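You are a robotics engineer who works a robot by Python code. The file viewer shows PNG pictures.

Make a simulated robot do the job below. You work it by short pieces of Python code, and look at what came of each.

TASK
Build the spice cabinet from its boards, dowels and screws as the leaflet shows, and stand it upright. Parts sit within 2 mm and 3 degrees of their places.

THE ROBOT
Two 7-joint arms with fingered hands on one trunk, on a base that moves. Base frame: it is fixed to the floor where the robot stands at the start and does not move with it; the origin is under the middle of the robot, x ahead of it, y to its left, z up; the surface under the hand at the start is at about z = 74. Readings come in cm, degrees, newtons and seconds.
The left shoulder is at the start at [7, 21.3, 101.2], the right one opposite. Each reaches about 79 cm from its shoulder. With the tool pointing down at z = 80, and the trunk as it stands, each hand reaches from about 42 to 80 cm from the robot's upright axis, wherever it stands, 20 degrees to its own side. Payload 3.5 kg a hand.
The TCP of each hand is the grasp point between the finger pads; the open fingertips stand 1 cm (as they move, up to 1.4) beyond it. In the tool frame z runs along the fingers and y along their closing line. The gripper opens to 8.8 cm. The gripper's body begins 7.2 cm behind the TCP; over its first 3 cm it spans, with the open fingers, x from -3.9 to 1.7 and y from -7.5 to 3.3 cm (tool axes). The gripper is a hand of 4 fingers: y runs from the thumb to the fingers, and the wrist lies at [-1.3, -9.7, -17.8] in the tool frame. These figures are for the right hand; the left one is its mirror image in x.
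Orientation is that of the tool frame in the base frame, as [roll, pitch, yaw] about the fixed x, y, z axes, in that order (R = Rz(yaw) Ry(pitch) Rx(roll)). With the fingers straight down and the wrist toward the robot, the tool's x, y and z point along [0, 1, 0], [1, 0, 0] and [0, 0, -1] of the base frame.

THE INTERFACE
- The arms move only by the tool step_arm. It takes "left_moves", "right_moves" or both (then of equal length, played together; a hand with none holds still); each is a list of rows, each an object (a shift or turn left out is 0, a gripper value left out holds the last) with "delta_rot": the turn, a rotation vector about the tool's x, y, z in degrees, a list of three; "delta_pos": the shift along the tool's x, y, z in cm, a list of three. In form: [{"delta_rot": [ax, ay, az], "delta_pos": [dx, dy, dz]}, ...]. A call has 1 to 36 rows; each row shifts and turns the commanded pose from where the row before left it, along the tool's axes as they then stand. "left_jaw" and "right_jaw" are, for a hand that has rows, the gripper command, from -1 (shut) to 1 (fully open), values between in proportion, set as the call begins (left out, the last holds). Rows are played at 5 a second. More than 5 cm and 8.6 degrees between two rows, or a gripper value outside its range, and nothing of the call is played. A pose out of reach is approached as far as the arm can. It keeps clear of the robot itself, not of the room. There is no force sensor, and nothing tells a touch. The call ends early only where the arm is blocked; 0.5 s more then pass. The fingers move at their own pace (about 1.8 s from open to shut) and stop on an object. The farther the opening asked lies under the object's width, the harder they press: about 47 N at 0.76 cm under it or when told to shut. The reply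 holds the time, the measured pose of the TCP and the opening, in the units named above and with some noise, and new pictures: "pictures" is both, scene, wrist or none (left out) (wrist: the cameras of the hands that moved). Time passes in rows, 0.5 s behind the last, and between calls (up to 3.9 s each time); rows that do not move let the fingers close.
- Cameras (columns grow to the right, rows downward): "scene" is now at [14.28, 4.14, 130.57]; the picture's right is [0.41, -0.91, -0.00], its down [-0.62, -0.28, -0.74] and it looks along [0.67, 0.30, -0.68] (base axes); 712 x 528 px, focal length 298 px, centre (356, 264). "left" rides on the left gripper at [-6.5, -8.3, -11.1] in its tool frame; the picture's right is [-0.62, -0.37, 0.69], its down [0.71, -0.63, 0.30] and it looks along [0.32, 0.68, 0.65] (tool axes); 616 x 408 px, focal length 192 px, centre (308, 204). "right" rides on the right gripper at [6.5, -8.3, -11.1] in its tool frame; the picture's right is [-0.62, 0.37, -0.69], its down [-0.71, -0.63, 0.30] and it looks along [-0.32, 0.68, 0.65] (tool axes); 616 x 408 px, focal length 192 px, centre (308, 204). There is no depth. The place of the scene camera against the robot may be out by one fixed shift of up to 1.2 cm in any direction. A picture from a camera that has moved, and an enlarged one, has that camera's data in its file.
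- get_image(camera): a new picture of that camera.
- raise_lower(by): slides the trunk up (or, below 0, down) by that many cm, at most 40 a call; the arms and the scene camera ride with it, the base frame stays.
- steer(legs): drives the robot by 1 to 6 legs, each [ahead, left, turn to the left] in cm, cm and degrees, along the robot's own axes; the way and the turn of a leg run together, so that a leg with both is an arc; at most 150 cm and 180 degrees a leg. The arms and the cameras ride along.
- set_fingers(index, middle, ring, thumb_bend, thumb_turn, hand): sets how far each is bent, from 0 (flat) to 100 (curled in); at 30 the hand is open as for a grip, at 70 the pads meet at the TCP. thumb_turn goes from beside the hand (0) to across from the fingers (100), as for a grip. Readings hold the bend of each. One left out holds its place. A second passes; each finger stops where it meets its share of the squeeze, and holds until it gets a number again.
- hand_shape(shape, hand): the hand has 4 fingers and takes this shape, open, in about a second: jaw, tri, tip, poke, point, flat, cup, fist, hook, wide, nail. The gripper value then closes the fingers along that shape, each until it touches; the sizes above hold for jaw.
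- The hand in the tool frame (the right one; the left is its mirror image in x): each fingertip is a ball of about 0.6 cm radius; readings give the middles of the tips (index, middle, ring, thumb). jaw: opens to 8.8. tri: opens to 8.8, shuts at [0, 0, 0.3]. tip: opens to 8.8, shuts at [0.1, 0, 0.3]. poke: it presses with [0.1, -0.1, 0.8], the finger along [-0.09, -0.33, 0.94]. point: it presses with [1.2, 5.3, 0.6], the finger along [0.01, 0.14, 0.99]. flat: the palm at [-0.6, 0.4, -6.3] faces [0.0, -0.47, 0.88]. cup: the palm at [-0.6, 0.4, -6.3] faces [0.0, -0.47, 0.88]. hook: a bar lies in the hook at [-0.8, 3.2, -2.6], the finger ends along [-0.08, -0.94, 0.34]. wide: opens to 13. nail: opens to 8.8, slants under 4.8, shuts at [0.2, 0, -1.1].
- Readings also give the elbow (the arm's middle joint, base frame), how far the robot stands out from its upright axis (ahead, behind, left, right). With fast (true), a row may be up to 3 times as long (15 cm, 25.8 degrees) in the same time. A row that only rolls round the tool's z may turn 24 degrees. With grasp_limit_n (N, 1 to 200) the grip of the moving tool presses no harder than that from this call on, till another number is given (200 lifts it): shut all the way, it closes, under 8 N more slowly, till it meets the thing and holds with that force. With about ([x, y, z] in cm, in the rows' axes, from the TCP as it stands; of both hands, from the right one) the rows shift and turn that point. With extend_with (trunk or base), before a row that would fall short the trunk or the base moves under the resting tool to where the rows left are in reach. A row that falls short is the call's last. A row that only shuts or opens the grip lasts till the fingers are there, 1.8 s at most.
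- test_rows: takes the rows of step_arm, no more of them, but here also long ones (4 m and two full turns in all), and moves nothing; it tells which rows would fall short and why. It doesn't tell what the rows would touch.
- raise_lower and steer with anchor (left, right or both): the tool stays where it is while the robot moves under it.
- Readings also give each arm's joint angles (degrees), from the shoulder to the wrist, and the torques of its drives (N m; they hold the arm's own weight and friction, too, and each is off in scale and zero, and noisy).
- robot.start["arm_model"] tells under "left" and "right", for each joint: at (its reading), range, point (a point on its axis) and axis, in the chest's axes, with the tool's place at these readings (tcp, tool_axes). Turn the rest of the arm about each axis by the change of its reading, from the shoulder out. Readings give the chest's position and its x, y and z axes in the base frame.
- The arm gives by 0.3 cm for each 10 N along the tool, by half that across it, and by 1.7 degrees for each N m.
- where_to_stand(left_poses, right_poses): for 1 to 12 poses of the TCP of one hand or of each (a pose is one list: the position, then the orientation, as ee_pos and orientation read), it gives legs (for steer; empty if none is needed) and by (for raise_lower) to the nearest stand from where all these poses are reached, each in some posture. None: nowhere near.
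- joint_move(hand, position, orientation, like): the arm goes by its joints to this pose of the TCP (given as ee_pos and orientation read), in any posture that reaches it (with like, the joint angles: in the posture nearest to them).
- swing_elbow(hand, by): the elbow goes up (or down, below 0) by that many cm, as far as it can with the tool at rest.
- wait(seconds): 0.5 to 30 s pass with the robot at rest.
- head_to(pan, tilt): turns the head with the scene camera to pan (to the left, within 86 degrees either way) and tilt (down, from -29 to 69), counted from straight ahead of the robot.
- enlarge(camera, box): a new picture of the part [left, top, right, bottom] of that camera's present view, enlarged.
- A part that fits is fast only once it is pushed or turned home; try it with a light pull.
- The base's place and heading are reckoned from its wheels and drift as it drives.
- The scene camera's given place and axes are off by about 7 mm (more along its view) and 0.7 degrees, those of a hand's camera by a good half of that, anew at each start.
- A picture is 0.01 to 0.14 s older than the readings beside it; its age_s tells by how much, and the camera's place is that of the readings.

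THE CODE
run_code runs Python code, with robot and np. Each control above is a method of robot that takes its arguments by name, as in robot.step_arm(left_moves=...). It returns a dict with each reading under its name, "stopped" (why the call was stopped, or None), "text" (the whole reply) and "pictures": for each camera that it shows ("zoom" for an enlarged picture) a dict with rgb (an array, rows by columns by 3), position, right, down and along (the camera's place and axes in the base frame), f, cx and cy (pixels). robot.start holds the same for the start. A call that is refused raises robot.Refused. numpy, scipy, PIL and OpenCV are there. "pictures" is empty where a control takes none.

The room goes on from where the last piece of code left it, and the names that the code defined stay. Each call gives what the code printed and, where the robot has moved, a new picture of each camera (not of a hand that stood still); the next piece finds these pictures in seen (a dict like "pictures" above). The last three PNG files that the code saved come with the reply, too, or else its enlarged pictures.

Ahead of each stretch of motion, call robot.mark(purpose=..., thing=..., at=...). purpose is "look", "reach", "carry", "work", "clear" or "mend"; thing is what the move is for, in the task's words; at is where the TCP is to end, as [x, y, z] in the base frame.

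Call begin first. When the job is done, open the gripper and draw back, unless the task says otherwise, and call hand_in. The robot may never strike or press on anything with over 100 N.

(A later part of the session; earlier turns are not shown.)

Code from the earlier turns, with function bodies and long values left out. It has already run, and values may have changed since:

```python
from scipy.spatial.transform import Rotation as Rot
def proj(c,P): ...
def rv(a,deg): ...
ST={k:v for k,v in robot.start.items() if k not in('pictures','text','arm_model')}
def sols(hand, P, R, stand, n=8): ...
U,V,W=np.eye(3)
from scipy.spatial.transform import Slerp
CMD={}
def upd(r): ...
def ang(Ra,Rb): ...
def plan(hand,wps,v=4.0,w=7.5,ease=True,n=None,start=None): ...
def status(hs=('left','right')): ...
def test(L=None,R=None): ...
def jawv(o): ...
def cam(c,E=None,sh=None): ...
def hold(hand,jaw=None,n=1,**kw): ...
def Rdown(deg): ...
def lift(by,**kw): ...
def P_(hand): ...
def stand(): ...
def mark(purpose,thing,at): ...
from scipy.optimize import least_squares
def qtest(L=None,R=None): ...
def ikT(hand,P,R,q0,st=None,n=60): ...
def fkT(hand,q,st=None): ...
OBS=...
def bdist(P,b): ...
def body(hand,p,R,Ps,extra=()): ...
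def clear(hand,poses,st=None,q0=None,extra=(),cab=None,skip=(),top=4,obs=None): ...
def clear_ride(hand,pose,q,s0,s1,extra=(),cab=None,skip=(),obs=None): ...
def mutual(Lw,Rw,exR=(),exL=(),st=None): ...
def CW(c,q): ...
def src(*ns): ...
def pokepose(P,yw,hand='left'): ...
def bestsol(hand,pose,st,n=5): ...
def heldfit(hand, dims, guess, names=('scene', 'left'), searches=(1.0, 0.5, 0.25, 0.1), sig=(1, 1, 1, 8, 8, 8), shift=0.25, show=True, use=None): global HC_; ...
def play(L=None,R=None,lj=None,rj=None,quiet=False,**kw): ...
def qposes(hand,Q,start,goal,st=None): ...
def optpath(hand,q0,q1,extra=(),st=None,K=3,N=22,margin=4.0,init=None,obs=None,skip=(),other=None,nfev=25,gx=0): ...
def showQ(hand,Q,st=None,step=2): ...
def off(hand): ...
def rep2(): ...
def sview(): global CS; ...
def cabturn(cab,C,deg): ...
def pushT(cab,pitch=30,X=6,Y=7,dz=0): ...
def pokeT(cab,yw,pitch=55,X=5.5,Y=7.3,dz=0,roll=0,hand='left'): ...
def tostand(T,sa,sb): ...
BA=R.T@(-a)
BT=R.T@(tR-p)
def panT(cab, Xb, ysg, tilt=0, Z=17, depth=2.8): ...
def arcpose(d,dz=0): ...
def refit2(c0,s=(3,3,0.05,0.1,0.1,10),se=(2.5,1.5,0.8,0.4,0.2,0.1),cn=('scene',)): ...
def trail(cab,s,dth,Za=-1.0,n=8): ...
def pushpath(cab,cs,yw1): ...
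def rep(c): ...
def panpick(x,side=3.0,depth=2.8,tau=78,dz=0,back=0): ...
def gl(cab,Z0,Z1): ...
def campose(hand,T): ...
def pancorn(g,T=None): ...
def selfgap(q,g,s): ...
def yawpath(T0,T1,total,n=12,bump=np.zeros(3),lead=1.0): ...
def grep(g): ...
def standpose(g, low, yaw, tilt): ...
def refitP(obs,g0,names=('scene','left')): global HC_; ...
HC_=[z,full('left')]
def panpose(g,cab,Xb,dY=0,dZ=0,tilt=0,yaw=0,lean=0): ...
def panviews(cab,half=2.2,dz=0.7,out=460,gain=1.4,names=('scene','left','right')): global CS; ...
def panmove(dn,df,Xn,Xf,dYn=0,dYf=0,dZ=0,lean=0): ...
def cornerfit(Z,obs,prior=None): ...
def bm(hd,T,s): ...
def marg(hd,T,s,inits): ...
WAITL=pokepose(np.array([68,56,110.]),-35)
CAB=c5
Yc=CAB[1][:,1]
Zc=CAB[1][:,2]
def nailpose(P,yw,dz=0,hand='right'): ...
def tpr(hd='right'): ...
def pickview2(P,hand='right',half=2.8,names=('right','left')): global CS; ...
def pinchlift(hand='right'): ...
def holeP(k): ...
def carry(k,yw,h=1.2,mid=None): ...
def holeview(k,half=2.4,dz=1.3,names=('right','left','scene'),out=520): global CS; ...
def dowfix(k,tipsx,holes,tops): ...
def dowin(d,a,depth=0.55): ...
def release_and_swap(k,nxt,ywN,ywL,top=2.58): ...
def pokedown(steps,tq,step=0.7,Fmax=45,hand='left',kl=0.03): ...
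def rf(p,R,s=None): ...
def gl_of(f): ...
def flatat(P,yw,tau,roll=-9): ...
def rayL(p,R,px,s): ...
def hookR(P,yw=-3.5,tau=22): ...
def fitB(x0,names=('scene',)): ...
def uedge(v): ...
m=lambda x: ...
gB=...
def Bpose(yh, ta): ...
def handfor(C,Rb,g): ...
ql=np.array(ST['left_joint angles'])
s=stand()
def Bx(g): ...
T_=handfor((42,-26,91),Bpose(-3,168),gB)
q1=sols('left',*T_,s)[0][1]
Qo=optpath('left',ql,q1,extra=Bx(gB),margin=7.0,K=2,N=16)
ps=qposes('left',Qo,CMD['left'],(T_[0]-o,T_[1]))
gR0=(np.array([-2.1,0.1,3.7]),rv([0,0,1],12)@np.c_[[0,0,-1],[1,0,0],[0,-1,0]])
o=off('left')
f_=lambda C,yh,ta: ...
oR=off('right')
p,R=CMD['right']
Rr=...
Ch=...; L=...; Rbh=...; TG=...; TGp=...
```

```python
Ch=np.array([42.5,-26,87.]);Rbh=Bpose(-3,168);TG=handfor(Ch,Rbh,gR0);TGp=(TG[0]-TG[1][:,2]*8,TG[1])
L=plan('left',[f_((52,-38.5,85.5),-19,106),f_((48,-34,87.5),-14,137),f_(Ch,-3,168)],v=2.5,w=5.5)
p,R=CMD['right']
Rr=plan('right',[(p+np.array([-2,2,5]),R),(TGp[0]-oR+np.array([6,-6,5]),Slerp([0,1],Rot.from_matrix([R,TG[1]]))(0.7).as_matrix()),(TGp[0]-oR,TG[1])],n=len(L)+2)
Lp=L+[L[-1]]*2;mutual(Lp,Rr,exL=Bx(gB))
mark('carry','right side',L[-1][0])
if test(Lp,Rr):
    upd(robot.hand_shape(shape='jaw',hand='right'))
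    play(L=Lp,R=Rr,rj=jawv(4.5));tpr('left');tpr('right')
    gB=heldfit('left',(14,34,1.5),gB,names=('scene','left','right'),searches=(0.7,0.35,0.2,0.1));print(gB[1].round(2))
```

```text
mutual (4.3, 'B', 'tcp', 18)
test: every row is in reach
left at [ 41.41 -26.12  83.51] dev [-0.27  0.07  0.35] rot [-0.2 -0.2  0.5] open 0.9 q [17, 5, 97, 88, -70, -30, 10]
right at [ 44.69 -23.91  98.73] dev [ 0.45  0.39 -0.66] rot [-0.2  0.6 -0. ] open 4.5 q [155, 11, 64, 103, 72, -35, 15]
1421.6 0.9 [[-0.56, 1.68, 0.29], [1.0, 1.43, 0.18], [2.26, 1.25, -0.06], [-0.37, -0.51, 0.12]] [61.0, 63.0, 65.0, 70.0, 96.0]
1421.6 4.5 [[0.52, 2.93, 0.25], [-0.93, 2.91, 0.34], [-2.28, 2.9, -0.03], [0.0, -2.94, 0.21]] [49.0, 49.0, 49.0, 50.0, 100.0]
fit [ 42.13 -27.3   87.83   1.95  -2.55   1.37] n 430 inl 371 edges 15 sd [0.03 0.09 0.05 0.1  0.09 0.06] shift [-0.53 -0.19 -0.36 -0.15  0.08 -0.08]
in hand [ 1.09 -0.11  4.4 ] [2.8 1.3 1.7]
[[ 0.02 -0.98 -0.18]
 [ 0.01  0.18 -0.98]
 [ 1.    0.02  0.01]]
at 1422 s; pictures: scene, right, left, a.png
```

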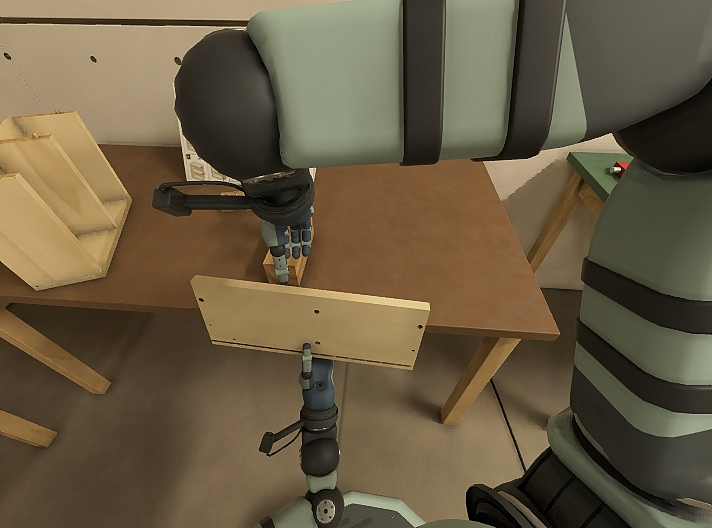

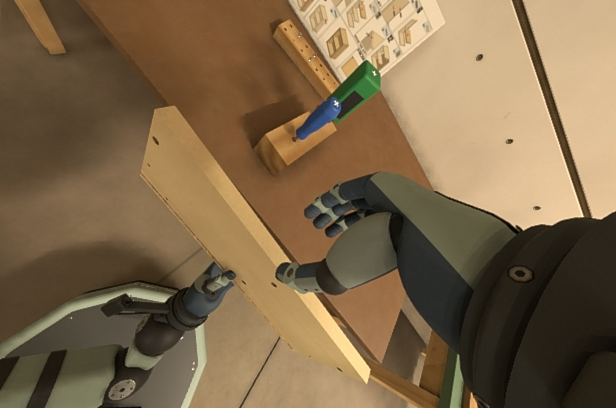

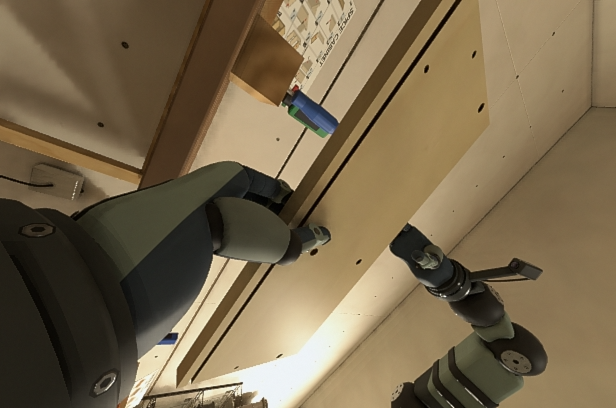

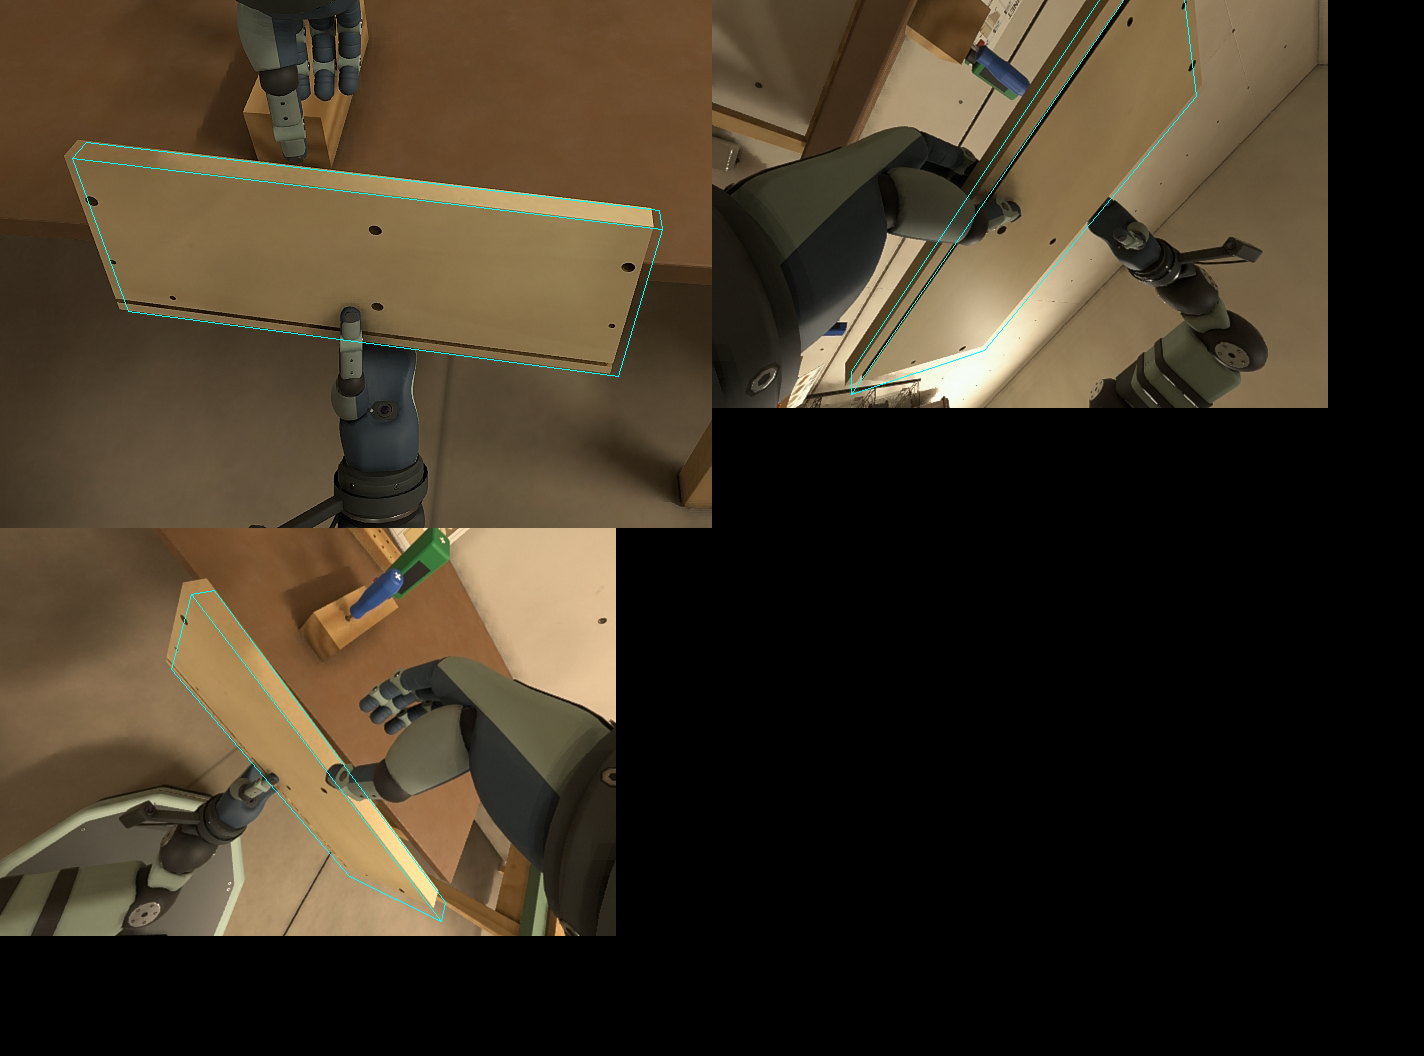

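```python
pL,RLm=P_('left');pR,RRm=P_('right')
Cw=pL+RLm@gB[0];Rw=RLm@gB[1];Cw=Cw+Rw[:,1]*0.8
g=(RRm.T@(Cw-pR),RRm.T@Rw)
gR=heldfit('right',(14,34,1.5),g,names=('right',),searches=(0.6,0.35,0.2,0.1),shift=0,sig=(1,1,1,2,2,2));print(gR[1].round(2));print(pR+RRm@gR[0],(RRm@gR[1]).round(2))
```

```text
fit [ 42.42 -26.31  87.53   1.18  -0.52   0.57] n 191 inl 147 edges 7 sd [0.01 0.04 0.04 0.25 0.16 0.06] shift 
in hand [-2.49 -0.16 11.41] [-0.7  0.9 -0.8]
[[-0.04  0.99  0.16]
 [-0.07  0.15 -0.99]
 [-1.   -0.05  0.07]]
[ 42.42 -26.31  87.53] [[ 0.15  0.01 -0.99]
 [-0.05  1.   -0.  ]
 [ 0.99  0.05  0.15]]
at 1422 s; pictures: a.png
```

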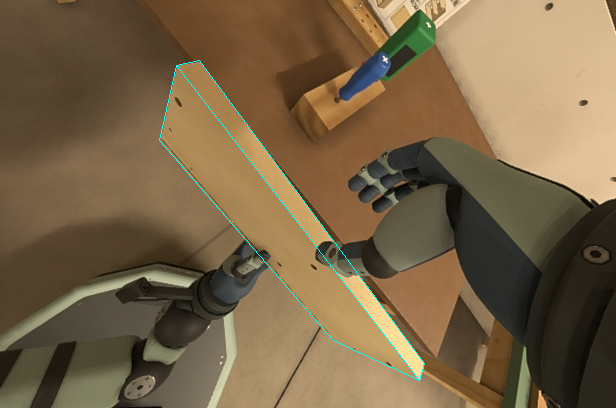

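```python
Cw=pR+RRm@gR[0];Rw=RRm@gR[1];TG=handfor(Cw,Rw,gR0);oR=off('right');print(TG[0],ang(TG[1],RRm))
dR=CMD['right'][1]@RRm.T
mark('reach','right side',TG[0])
play(R=plan('right',[(TG[0]-oR-TG[1][:,2]*4.5,dR@TG[1]),(TG[0]-oR,dR@TG[1])],v=2.2,w=5))
pR,RRm=P_('right');g=(RRm.T@(Cw-pR),RRm.T@Rw);print(g[0])
gR=heldfit('right',(14,34,1.5),g,names=('right',),searches=(0.5,0.3,0.2,0.1),shift=0,sig=(1,1,1,2,2,2));print(gR[1].round(2))
```

```text
[ 42.47 -24.48  91.37] 5.587257655561148
right at [ 42.45 -24.63  91.41] dev [ 0.42  0.23 -0.61] rot [-0.4  0.5 -0.3] open 4.5 q [150, 14, 67, 122, 66, -19, 32]
[-1.95  0.16  3.75]
fit [ 42.39 -26.41  87.66  -0.4    0.3    0.34] n 185 inl 164 edges 7 sd [0.02 0.08 0.02 0.2  0.15 0.15] shift 
in hand [-2.03  0.1   3.62] [ 0.4 -0.4 -0.3]
[[ 0.    0.98  0.2 ]
 [ 0.01  0.2  -0.98]
 [-1.    0.01 -0.01]]
at 1423 s; pictures: scene, right, a.png
```

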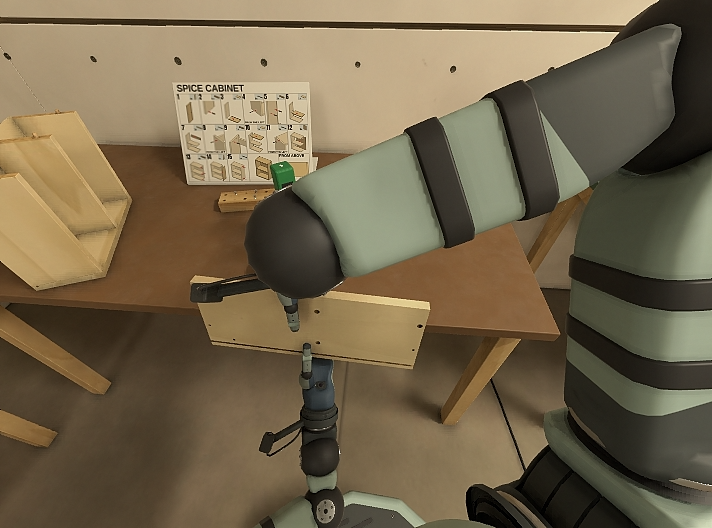

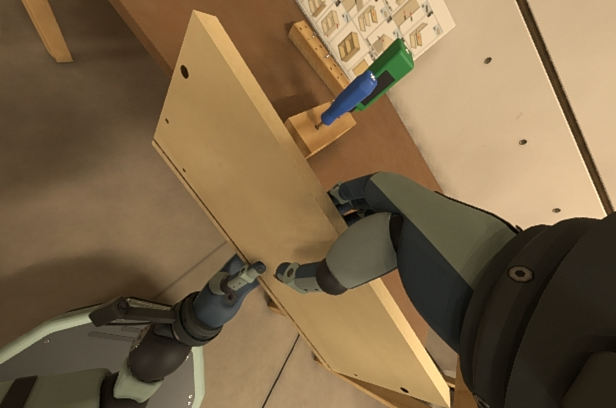

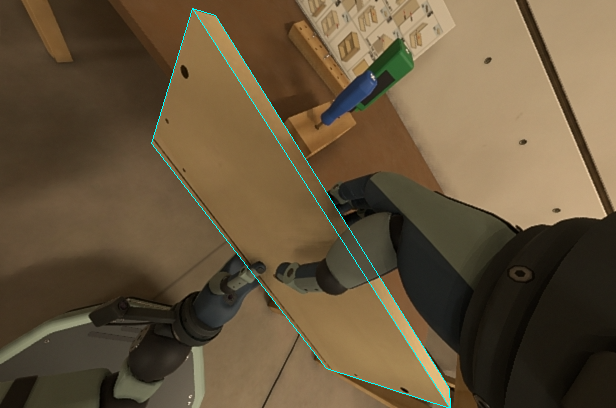

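```python
hold('right',-1,n=6,quiet=True,grasp_limit_n=200);tpr('right');tpr('left');status()
gR=heldfit('right',(14,34,1.5),gR,names=('right',),searches=(0.5,0.3,0.2,0.1),shift=0,sig=(1,1,1,3,3,3));print(gR[1].round(2))
```

```text
1426.6 0.79 [[0.4, 1.49, 0.33], [-1.01, 1.05, 0.34], [-2.28, 0.7, -0.05], [0.43, -0.63, 0.07]] [62.0, 66.0, 70.0, 68.0, 97.0]
1426.6 0.93 [[-0.52, 1.68, 0.17], [0.93, 1.38, 0.17], [2.23, 1.1, -0.2], [-0.64, -0.36, 0.04]] [60.0, 64.0, 68.0, 70.0, 93.0]
left at [ 41.38 -26.1   83.56] dev [-0.29  0.09  0.4 ] rot [-0.1 -0.3  0.4] open 0.93 q [17, 5, 96, 89, -70, -30, 10]
right at [ 42.48 -24.64  91.39] dev [ 0.46  0.22 -0.63] rot [-0.4  0.2  0.1] open 0.79 q [150, 14, 67, 122, 66, -19, 32]
fit [ 42.23 -26.44  87.86   0.52   0.66   0.47] n 33 inl 16 edges 3 sd [0.15 1.   0.23 0.92 0.79 0.94] shift 
in hand [-1.98 -0.16  3.44] [ 0.6  0.6 -0.5]
[[-0.01  0.98  0.19]
 [ 0.02  0.19 -0.98]
 [-1.   -0.   -0.02]]
at 1427 s; pictures: scene, right, a.png
```

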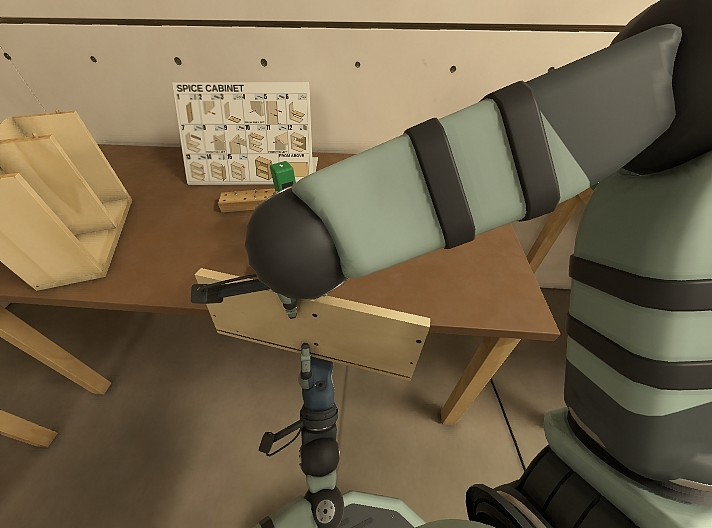

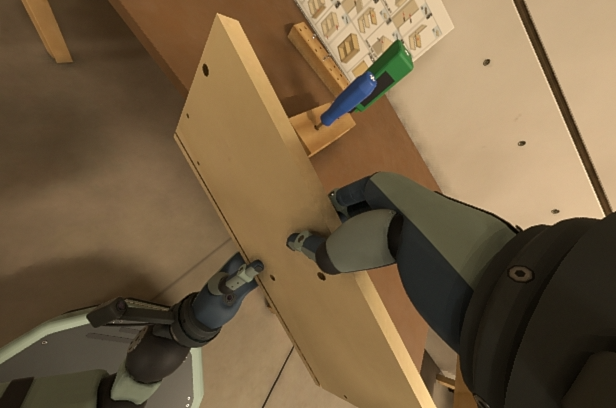

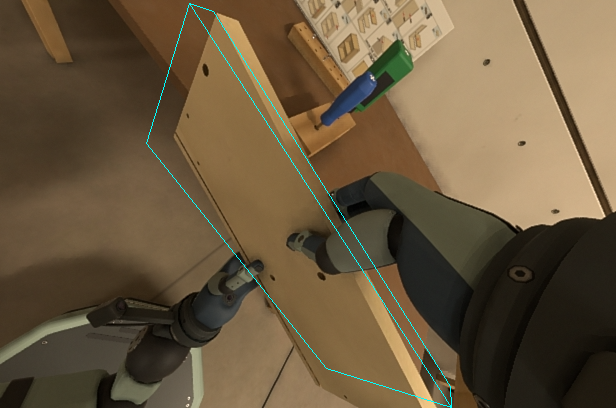

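```python
mark('clear','right side',P_('left')[0]-W*6)
hold('left',jawv(5),n=3,quiet=True);tpr('left');tpr('right')
g=(gR[0],rv([0,0,1],7)@gR[1]);g=(np.array([-1.95,-0.3,3.6]),g[1])
gR=heldfit('right',(14,34,1.5),g,names=('right',),searches=(1.0,0.6,0.3,0.2,0.1),shift=0,sig=(1,1,1,4,4,4));print(gR[1].round(2))
```

```text
1428.6 4.92 [[-0.43, 3.24, 0.24], [0.88, 3.12, 0.29], [2.25, 3.05, -0.01], [-0.03, -3.19, 0.23]] [47.0, 47.0, 47.0, 49.0, 100.0]
1428.6 0.78 [[0.4, 1.49, 0.33], [-1.08, 1.01, 0.37], [-2.22, 0.6, -0.04], [0.43, -0.63, 0.07]] [62.0, 67.0, 70.0, 68.0, 96.0]
fit [ 41.95 -25.95  87.98  -0.72  -0.26  -4.5 ] n 109 inl 44 edges 6 sd [0.06 0.14 0.05 0.25 0.34 0.22] shift 
in hand [-1.51 -0.38  3.22] [-0.5 -0.1  4.5]
[[-0.01  0.92  0.38]
 [ 0.01  0.38 -0.92]
 [-1.   -0.   -0.01]]
at 1429 s; pictures: scene, left, a.png
```

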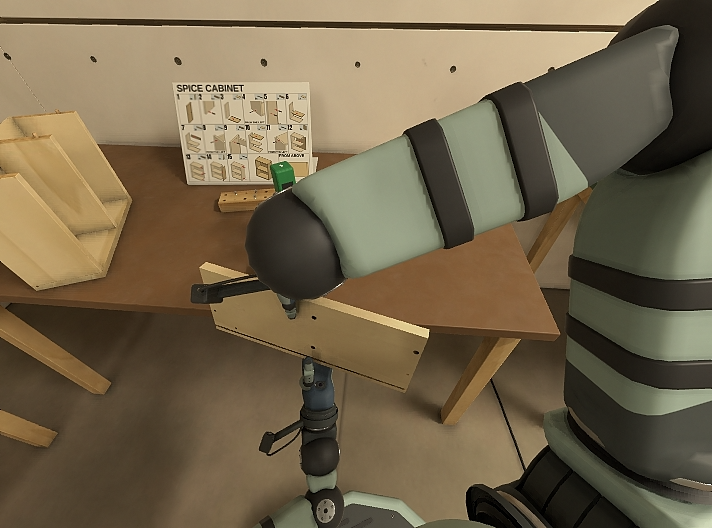

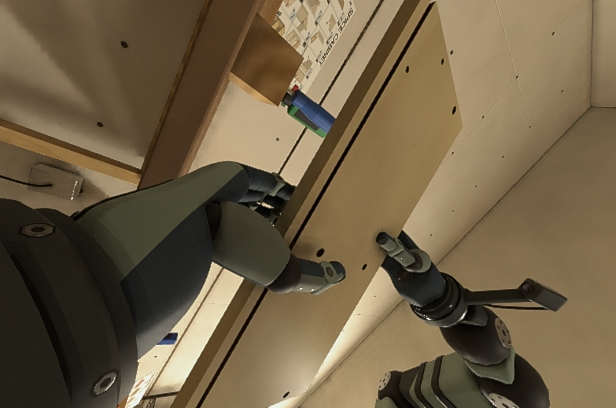

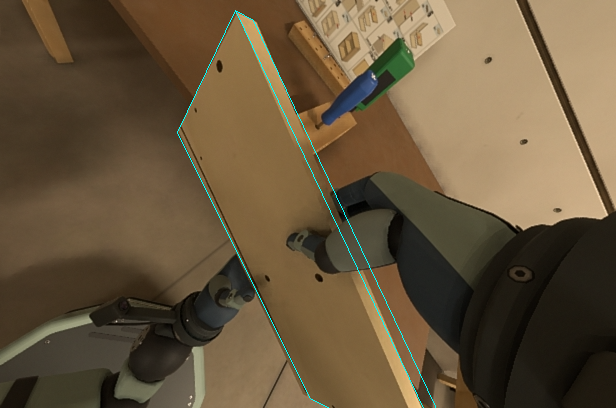

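```python
g=(gR[0]+np.array([-0.3,0.05,0.3]),rv([0,1,0],-2)@gR[1])
gR=heldfit('right',(14,34,1.5),g,names=('right','scene'),searches=(0.7,0.4,0.2,0.1),shift=0.2,sig=(1,1,1,4,4,4));print(gR[1].round(2))
Cland=CW((25.75,7,17));Rland=np.c_[-Yc,Zc,-W];print(Cland);TLand=handfor(Cland,Rland,gR);print(TLand[0],TLand[0]+TLand[1]@[-1.3,-9.7,-17.8])
for S_ in [(u_,v_,h_,z_) for (u_,v_) in ((27,5),(36,5),(36,-5),(38,12)) for h_ in (45,65) for z_ in (106,)]:
    r=sols('right',*TLand,S_,n=5);print(S_,[(m_,q_.astype(int).tolist(),e_.tolist()) for m_,q_,e_ in r[:2]])
```

```text
fit [ 41.88 -26.36  87.49   5.14  -2.44   0.41] n 266 inl 179 edges 13 sd [0.08 0.08 0.05 0.16 0.17 0.12] shift [-0.09 -0.02  0.22 -0.14]
in hand [-1.94 -0.47  3.7 ] [-3.4  4.4 -1.3]
[[-0.05  0.93  0.36]
 [-0.05  0.36 -0.93]
 [-1.   -0.06  0.03]]
Traceback (most recent call last):
  File "code807", line 3, in <module>
    Cland=CW((25.75,7,17));Rland=np.c_[-Yc,Zc,-W];print(Cland);TLand=handfor(Cland,Rland,gR);print(TLand[0],TLand[0]+TLand[1]@[-1.3,-9.7,-17.8])
TypeError: CW() missing 1 required positional argument: 'q'
at 1429 s; pictures: a.png
```

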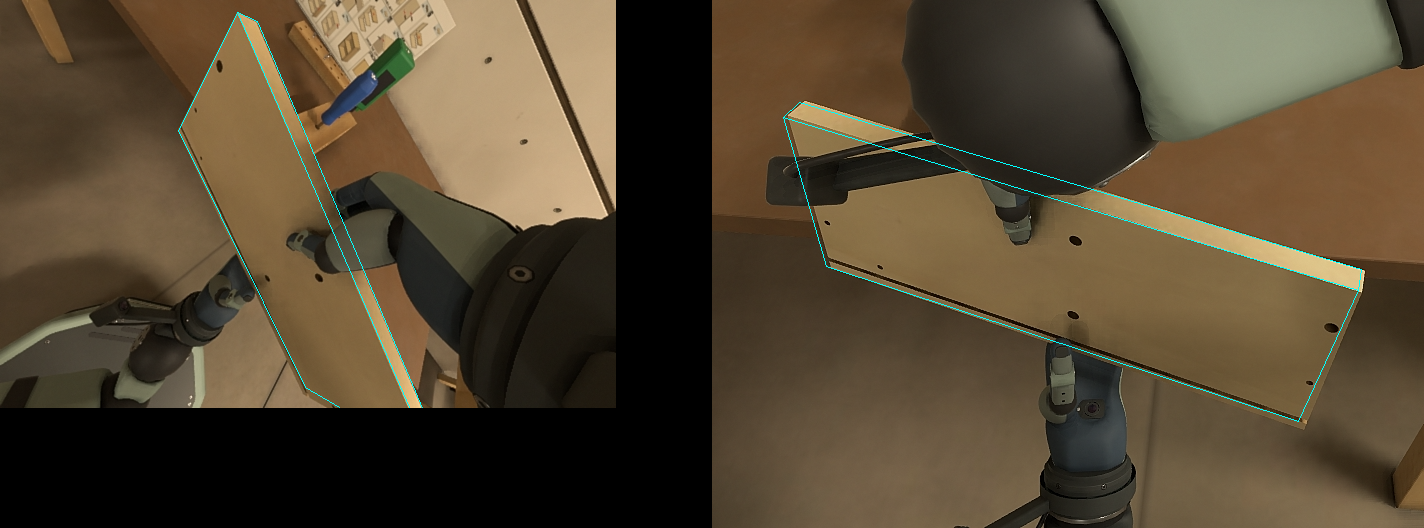

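```python
Cland=CW(CAB,(25.75,7,17));Rland=np.c_[-Yc,Zc,-W];print(Cland);TLand=handfor(Cland,Rland,gR);print(TLand[0],TLand[0]+TLand[1]@[-1.3,-9.7,-17.8])
for S_ in [(u_,v_,h_,z_) for (u_,v_) in ((27,5),(36,5),(36,-5),(38,14)) for h_ in (45,65) for z_ in (106,)]:
    r=sols('right',*TLand,S_,n=5);print(S_,[(m_,q_.astype(int).tolist(),e_.tolist()) for m_,q_,e_ in r[:2]])
```

```text
[ 72.09  41.53 101.42]
[ 71.51  37.37 101.26] [82.16 22.07 93.18]
(27, 5, 45, 106) [(25, [71, 45, 82, 81, -59, -43, -97], [75.0, -3.0, 98.0])]
(27, 5, 65, 106) [(14, [72, 76, 71, 98, -70, -39, -99], [78.0, -2.0, 102.0])]
(36, 5, 45, 106) [(26, [78, 46, 69, 102, -58, -29, -114], [85.0, -4.0, 100.0])]
(36, 5, 65, 106) [(24, [63, 79, 81, 120, -56, -32, -122], [87.0, -3.0, 102.0]), (21, [84, 76, 55, 119, -63, -30, -121], [88.0, -2.0, 103.0])]
(36, -5, 45, 106) [(25, [77, 27, 73, 77, -59, -28, -104], [82.0, -4.0, 99.0])]
(36, -5, 65, 106) [(22, [78, 59, 68, 100, -62, -24, -114], [87.0, -3.0, 101.0])]
(38, 14, 45, 106) [(23, [81, 62, 60, 121, -57, -33, -122], [86.0, -3.0, 102.0]), (22, [58, 65, 90, 122, -41, -36, -126], [85.0, -5.0, 98.0])]
(38, 14, 65, 106) [(9, [107, 99, 30, 135, -49, -41, -130], [86.0, -4.0, 103.0]), (9, [146, 79, -24, 134, -75, -39, -127], [89.0, 3.0, 108.0])]
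at 1429 s; pictures: none, as the robot has not moved
```

```python
def armclr(hd,T,q,S_):
    P,r,n=body(hd,*T,fkT(hd,q,S_)[2]);return min((bdist(P,OBS[k])-r).min() for k in ('drv','blue','leaf','rack')).round()
for S_ in [(u_,v_,h_,z_) for (u_,v_) in ((28,12),(34,14),(30,22)) for h_ in (25,38) for z_ in (106,113)]:
    r=sols('right',*TLand,S_,n=4)
    print(S_,[(m_,q_.astype(int).tolist(),e_.tolist(),armclr('right',TLand,q_,S_)) for m_,q_,e_ in r[:1]],[bm('left',pokepose(holeP(k)+W*1.5,yw),S_) for k,yw in (('dB',-15),('dT',-70))])
```

```text
(28, 12, 25, 106) [(28, [70, 25, 85, 72, -56, -52, -92], [71.0, -2.0, 96.0], np.float64(3.0))] [44, 12]
(28, 12, 25, 113) [(28, [60, 20, 91, 62, -56, -63, -94], [69.0, -1.0, 99.0], np.float64(5.0))] [47, 23]
(28, 12, 38, 106) [(26, [71, 47, 81, 89, -58, -46, -98], [75.0, -3.0, 98.0], np.float64(3.0))] [13, 38]
(28, 12, 38, 113) [(25, [58, 42, 88, 80, -59, -54, -101], [73.0, -2.0, 100.0], np.float64(4.0))] [19, 35]
(34, 14, 25, 106) [(29, [75, 33, 74, 93, -55, -41, -104], [78.0, -4.0, 99.0], np.float64(2.0))] [46, 12]
(34, 14, 25, 113) [(28, [64, 29, 77, 84, -56, -50, -107], [76.0, -3.0, 101.0], np.float64(3.0))] [26, 9]
(34, 14, 38, 106) [(27, [77, 52, 69, 107, -57, -38, -111], [81.0, -4.0, 101.0], np.float64(4.0))] [17, 16]
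(34, 14, 38, 113) [(26, [64, 49, 74, 98, -58, -46, -114], [80.0, -3.0, 103.0], np.float64(5.0))] [37, 20]
(30, 22, 25, 106) [(27, [71, 45, 80, 95, -57, -52, -97], [73.0, -3.0, 98.0], np.float64(3.0))] [38, 16]
(30, 22, 25, 113) [(27, [59, 41, 85, 86, -57, -61, -100], [71.0, -1.0, 100.0], np.float64(5.0))] [23, 13]
(30, 22, 38, 106) [(23, [72, 66, 74, 107, -61, -49, -101], [75.0, -2.0, 101.0], np.float64(4.0))] [11, 27]
(30, 22, 38, 113) [(22, [54, 60, 85, 98, -62, -57, -104], [74.0, -1.0, 103.0], np.float64(6.0))] [13, 24]
at 1429 s; pictures: none, as the robot has not moved
```

```python
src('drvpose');print(BT,BA)
for S_ in [(30,20,30,118),(30,18,30,122),(30,16,25,126)]:
    r=sols('right',*TLand,S_,n=4)
    print(S_,[(m_,q_.astype(int).tolist(),e_.tolist(),armclr('right',TLand,q_,S_)) for m_,q_,e_ in r[:1]],[bm('left',pokepose(holeP(k)+W*1.5,yw),S_) for k,yw in (('dB',-15),('dT',-70))])
S_=(30,18,30,127)
for k in ('sB','sT'):
    P=holeP(k)+W*5.0
    print(k,[(yw,bm('right',(P-Rdown(yw)@np.array([-0.8,0.1,18.0]),Rdown(yw)),S_)) for yw in (0,30,60,90,120,150)])
```

```text
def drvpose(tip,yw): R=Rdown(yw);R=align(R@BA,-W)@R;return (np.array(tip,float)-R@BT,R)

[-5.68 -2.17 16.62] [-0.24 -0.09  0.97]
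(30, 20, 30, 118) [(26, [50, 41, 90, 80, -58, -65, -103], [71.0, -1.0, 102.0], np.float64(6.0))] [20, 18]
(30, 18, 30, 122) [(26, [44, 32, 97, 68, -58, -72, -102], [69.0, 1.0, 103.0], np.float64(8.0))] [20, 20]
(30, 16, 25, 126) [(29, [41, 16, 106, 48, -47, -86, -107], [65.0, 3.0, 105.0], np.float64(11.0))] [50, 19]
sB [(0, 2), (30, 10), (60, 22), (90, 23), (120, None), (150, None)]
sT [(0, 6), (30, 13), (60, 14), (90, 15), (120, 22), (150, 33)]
at 1429 s; pictures: none, as the robot has not moved
```

```python
SL=(30,18,30,120);s=stand();s_=s[:3]+(120,);dz=120-s[3]
Thov=(TLand[0]+W*12-Yc*4,TLand[1]);TRc=tostand(Thov,SL,s_);TLc=tostand(WAITL,SL,s_)
qr=np.array(ST['right_joint angles']);ql=np.array(ST['left_joint angles'])
sr=sols('right',*TRc,s_);sl=sols('left',*TLc,s_);print(sr,sl)
for S0,S1_ in ((s_,SL),):
    clear_ride('right',TRc,sr[0][1],S0,S1_,extra=Bx(gR));clear_ride('left',TLc,sl[0][1],S0,S1_)
Qr=optpath('right',qr,sr[0][1],extra=Bx(gR),st=s_,K=2,N=18,margin=5)
for q in Qr[::2]:
    p,R,J=fkT('right',q,s_);Rb=R@gR[1];print(q.round().astype(int).tolist(),(p+R@gR[0]).round(),'front',Rb[:,0].round(2),'long',Rb[:,1].round(2),'el',J[3].round())
```

```text
[(26, array([ 65.,  50.,  84.,  93., -58., -55., -97.]), array([ 47., -65., 111.])), (22, array([  41.,   49.,  125.,   98.,  -16.,  -61., -119.]), array([ 43., -66., 105.]))] [(38, array([100.,  57.,  93.,  97.,  46., -29., -95.]), array([  6.,  12., 124.])), (32, array([138.,  45.,  29., 100.,  -4., -35., -71.]), array([  6.,   8., 135.])), (28, array([142.,  21.,  -5.,  96., -50., -27., -50.]), array([ 12.,   1., 140.]))]
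right ride [(3.5, 'drv', 'wrist', 6), (6.3, 'blue', 'wrist', 5), (10.4, 'shelf', 'hand', 13), (11.5, 'back', 'B', 13)]
left ride [(8.6, 'back', 'tcp', 10), (9.1, 'top', 'tcp', 8), (9.3, 'rail', 'tcp', 10), (10.8, 'shelf', 'tcp', 11)]
cost 15.5 [[140, 52, 61, 130, 34, 8, -22], [104, 66, 66, 120, -16, -11, -80]]
[150, 14, 67, 122, 66, -19, 32] [ 42. -27. 110.] front [ 0.11 -0.12  0.99] long [0.18 0.98 0.09] el [ 36. -52. 145.]
[148, 29, 65, 126, 56, -6, 14] [ 45. -25. 111.] front [ 0.11 -0.27  0.96] long [-0.09  0.96  0.28] el [ 40. -58. 142.]
[145, 43, 62, 129, 45, 4, -5] [ 48. -24. 112.] front [ 0.09 -0.42  0.9 ] long [-0.31  0.85  0.43] el [ 42. -64. 138.]
[138, 54, 61, 130, 31, 8, -26] [ 49. -23. 112.] front [ 0.1  -0.55  0.83] long [-0.49  0.69  0.53] el [ 43. -68. 134.]
[127, 62, 61, 128, 14, 5, -49] [ 50. -22. 112.] front [ 0.14 -0.67  0.73] long [-0.65  0.49  0.58] el [ 44. -70. 129.]
[113, 66, 63, 124, -4, -3, -69] [ 51. -21. 113.] front [ 0.16 -0.78  0.6 ] long [-0.79  0.27  0.56] el [ 45. -71. 124.]
[99, 66, 67, 118, -22, -15, -84] [ 52. -20. 114.] front [ 0.17 -0.88  0.43] long [-0.89  0.05  0.46] el [ 45. -71. 121.]
[85, 61, 73, 109, -37, -30, -92] [ 52. -20. 115.] front [ 0.23 -0.94  0.25] long [-0.94 -0.15  0.31] el [ 47. -69. 118.]
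[72, 54, 80, 98, -51, -47, -96] [ 50. -20. 114.] front [ 0.33 -0.94  0.07] long [-0.94 -0.32  0.12] el [ 47. -66. 113.]
at 1429 s; pictures: none, as the robot has not moved
```

```python
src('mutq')
Thov=(TLand[0]+W*15-Yc*4,TLand[1]);TRc=tostand(Thov,SL,s_);q1r=ikT('right',*TRc,sr[0][1],s_,n=10)[0]
Qr=optpath('right',qr,q1r,extra=Bx(gR),st=s_,K=2,N=18,margin=5)
pl,Rl=CMD['left'];Tw=(pl+W*dz-Rl[:,2]*6.5,Rl);qw,e=ikT('left',*Tw,ql,s_,n=10);print(qw.round(),e)
pm,Rm,Jm=fkT('right',Qr[6],s_);Pm_,rm_,nm_=body('right',pm,Rm,Jm,Bx(gR))
Ql=optpath('left',qw,sl[0][1],st=s_,K=3,N=22,margin=5,other=(Pm_,rm_+5));showQ('left',Ql,s_,3)
```

```text
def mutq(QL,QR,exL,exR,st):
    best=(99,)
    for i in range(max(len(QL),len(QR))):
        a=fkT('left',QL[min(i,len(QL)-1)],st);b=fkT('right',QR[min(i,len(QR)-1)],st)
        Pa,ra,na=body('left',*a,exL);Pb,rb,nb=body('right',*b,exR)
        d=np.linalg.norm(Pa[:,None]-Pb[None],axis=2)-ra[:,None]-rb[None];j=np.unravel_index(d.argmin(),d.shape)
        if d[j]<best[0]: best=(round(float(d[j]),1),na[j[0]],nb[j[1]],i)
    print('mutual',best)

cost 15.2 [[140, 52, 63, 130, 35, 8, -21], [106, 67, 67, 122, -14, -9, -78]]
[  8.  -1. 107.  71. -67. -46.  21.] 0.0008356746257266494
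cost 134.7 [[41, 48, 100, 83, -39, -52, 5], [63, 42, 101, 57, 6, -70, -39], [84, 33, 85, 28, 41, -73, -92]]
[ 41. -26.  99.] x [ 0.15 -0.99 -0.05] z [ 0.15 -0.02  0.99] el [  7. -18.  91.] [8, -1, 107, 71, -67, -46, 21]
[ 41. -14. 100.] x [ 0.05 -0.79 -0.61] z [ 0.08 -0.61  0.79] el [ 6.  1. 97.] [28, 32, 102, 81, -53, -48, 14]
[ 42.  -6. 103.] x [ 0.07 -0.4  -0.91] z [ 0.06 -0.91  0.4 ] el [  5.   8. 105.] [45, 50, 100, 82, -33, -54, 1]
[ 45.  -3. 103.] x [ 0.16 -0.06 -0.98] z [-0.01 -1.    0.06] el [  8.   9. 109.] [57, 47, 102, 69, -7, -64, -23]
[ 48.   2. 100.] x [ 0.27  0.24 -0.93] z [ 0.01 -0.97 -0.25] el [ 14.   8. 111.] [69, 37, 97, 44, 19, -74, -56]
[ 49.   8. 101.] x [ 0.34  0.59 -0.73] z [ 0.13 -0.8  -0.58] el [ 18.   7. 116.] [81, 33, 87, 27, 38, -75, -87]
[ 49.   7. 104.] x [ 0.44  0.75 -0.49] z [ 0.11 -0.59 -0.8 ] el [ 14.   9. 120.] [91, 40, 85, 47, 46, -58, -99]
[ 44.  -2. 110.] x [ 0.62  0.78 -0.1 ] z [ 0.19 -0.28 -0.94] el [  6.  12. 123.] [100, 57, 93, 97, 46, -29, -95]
at 1429 s; pictures: none, as the robot has not moved
```

```python
mark('carry','right side',Thov[0])
lift(dz);status();tpr('right');s=stand()
oR=np.array([0.3,0.0,-0.7]);oL=np.array([-0.3,0.1,0.1])
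TRc=tostand(Thov,SL,s);TLc=tostand(WAITL,SL,s)
psR=qposes('right',Qr,CMD['right'],(TRc[0]-oR,TRc[1]));Rr=plan('right',psR[2::3]+[psR[-1]],v=3,w=6)
pl,Rl=CMD['left'];Tw=(pl-Rl[:,2]*6.5,Rl);psL=qposes('left',Ql,Tw,(TLc[0]-oL,TLc[1]));L=plan('left',[Tw]+psL[2::3],v=4.5,w=8.2)
print(len(Rr),len(L));n=max(len(L),len(Rr)+3);Rp=[CMD['right']]*3+Rr;Rp+=[Rp[-1]]*(n-len(Rp));Lp=L+[L[-1]]*(n-len(L))
mutual(Lp[3:],Rp[3:],exR=Bx(gR));test(Lp,Rp)
```

```text
stand [  4.33 -39.12  27.71 119.89] None
left at [ 41.32 -25.87 105.36] dev [-0.35  0.31  0.37] rot [ 0.  -0.3  0.5] open 4.91 q [17, 5, 97, 88, -70, -31, 11]
right at [ 42.42 -24.56 113.27] dev [ 0.39  0.3  -0.58] rot [-0.3  0.5 -0.1] open 0.81 q [149, 14, 68, 122, 67, -19, 32]
1431.9 0.81 [[0.44, 1.55, 0.4], [-0.61, 1.15, 0.34], [-2.26, 0.7, -0.04], [0.43, -0.63, 0.07]] [62.0, 65.0, 70.0, 68.0, 95.0]
26 25
mutual (3.5, 'tcp', 'B', 0)
test: every row is in reach
at 1432 s; pictures: scene, right, left
```

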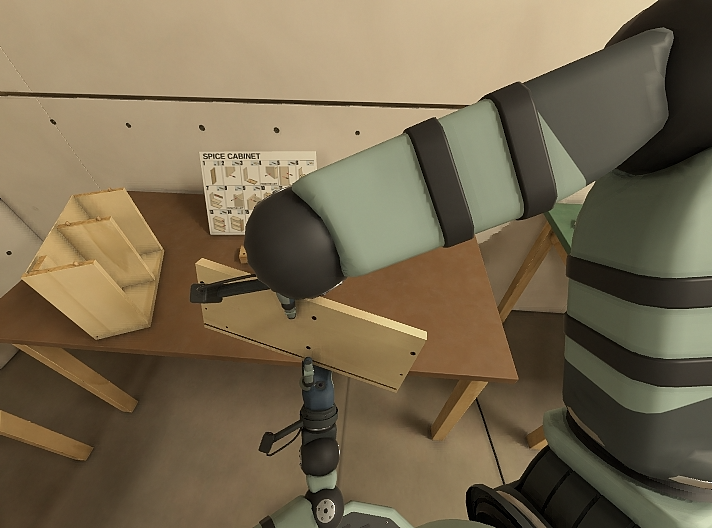

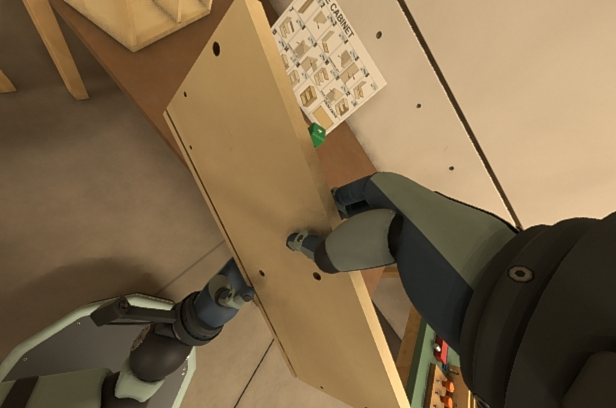

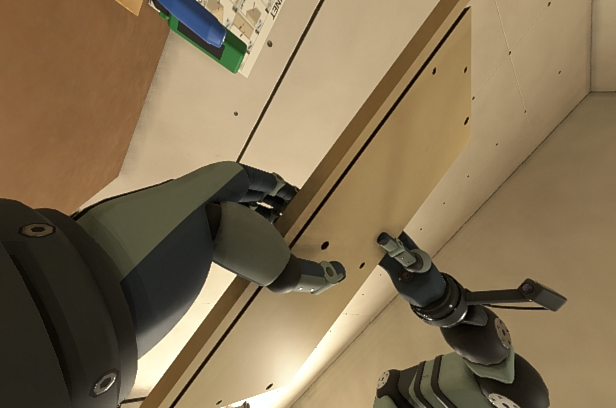

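```python
play(L=Lp,R=Rp);tpr('right')
g=(rv([0,1,0],8)@gR[0]*1.0,rv([0,1,0],8)@gR[1]);print(g[0],g[1].round(2))
gR2=heldfit('right',(14,34,1.5),g,names=('right','scene','left'),searches=(1.2,0.7,0.4,0.2,0.1),shift=0.2,sig=(1,1,1,5,5,5));print(gR2[1].round(2))
```

```text
left at [ 43.45  -2.11 110.98] dev [-0.57  0.3   0.39] rot [-0.  -0.3  0.4] open 4.91 q [142, 13, -15, 97, -63, -22, -46]
right at [ 48.3  -24.73 116.21] dev [ 0.55  0.41 -0.64] rot [-0.4  0.7 -0.1] open 0.81 q [81, 50, 65, 96, -70, -46, -91]
1438.3 0.81 [[0.4, 1.61, 0.36], [-1.06, 0.89, 0.24], [-2.24, 0.6, -0.03], [0.78, -0.44, -0.02]] [61.0, 68.0, 70.0, 68.0, 93.0]
[-1.4  -0.47  3.94] [[-0.19  0.91  0.36]
 [-0.05  0.36 -0.93]
 [-0.98 -0.19 -0.02]]
fit [ 49.17 -19.67 116.02  -4.25  -0.93  -1.66] n 123 inl 62 edges 13 sd [0.06 0.05 0.08 0.17 0.13 0.1 ] shift [ 0.16  0.03  0.11  0.05 -0.1   0.22]
in hand [-2.21 -0.88  4.55] [ 4.6 -0.   0.5]
[[-0.19  0.91  0.37]
 [ 0.03  0.38 -0.92]
 [-0.98 -0.16 -0.1 ]]
at 1438 s; pictures: scene, right, left, a.png
```

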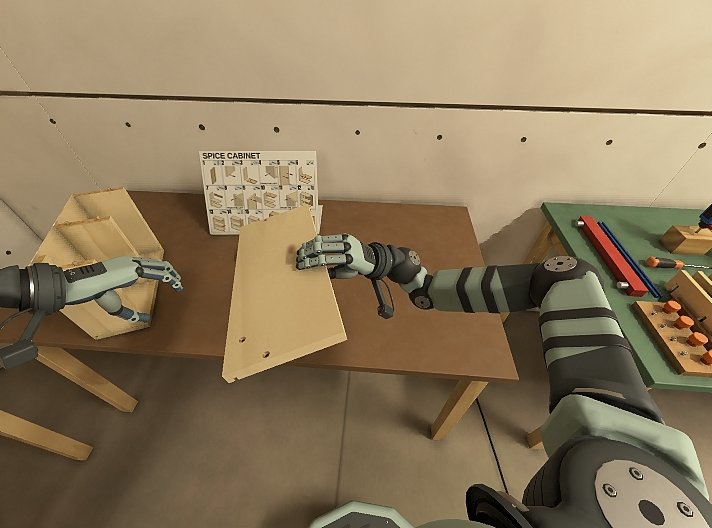

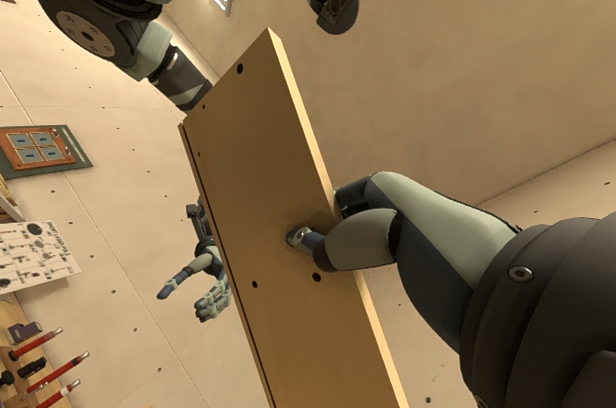

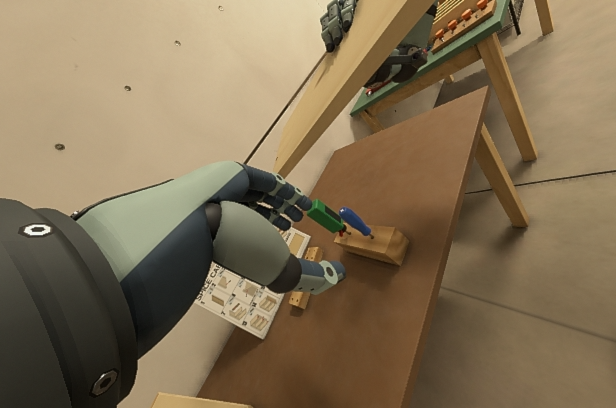

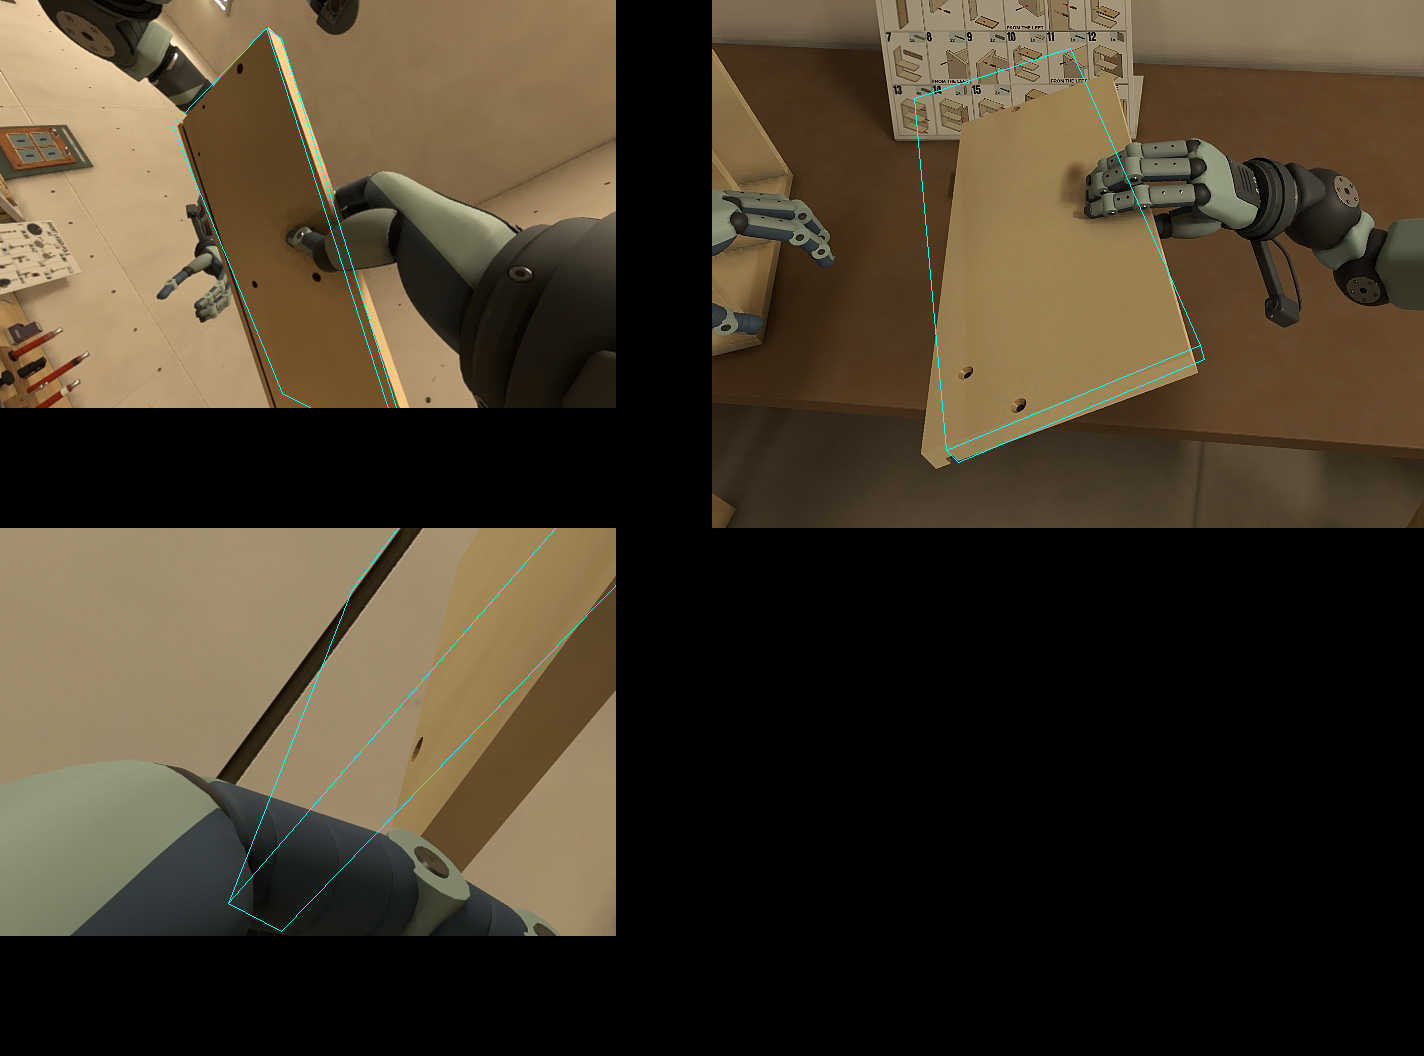

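```python
def pnpB(obs,g,hand='right',cams=None):
    p,R=P_(hand);cams=cams or HC_;K=[cam(c) for c in cams]
    def f(x): return (g[0]+x[:3],Rot.from_rotvec(np.radians(x[3:6])).as_matrix()@g[1])
    def res(x):
        c,Rb=f(x);r=[]
        for j,q,px in obs:
            P=p+R@(c+Rb@np.array(q,float));r+=list((proj(K[j],P[None])[0]-px)*np.linalg.norm(P-K[j]['position'])/K[j]['f']/0.1+x[6+2*j:8+2*j])
        return np.r_[r,x[:3]/3,x[3:6]/30,x[6:]/2.5]
    so=least_squares(res,np.zeros(6+2*len(cams)));print('rms',np.sqrt(np.mean(so.fun[:2*len(obs)]**2)).round(2),so.x.round(1));return f(so.x)
obs=[(1,(7,17,-.75),(1197-712,373)),(1,(-7,17,-.75),(921-712,453)),(1,(-7,-17,-.75),(962-712,122)),(1,(7,-17,-.75),(1111-712,75)),(0,(7,17,.75),(268,28)),(0,(-7,17,.75),(178,127)),(0,(3.52,16.25,.75),(240,68)),(0,(4,-1.23,.75),(317,277)),(0,(-3.08,-1.23,.75),(255,284))]
g=pnpB(obs,gR);print(g[0],g[1].round(2))
gR=heldfit('right',(14,34,1.5),g,names=('right','scene'),searches=(0.4,0.2,0.1),shift=0.25,sig=(1,1,1,3,3,3));print(gR[1].round(2));print((P_('right')[1]@gR[1]).round(2))
```

```text
rms 1.61 [ 0.8 -0.3 -0.3  9.9  3.6  7.2 -1.9  2.5  2.6  4.4  0.   0. ]
[-1.14 -0.79  3.45] [[-0.12  0.87  0.47]
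 [ 0.11  0.48 -0.87]
 [-0.99 -0.05 -0.15]]
fit [ 48.26 -20.62 115.81  -0.38   0.6    0.7 ] n 228 inl 183 edges 13 sd [0.08 0.07 0.11 0.17 0.15 0.09] shift [-0.08 -0.22  0.65  0.02]
in hand [-1.04 -0.68  3.93] [-0.1  0.7  0.7]
[[-0.13  0.87  0.48]
 [ 0.11  0.49 -0.86]
 [-0.99 -0.06 -0.16]]
[[ 0.38 -0.92 -0.08]
 [-0.91 -0.35 -0.23]
 [ 0.18  0.16 -0.97]]
at 1438 s; pictures: a.png
```

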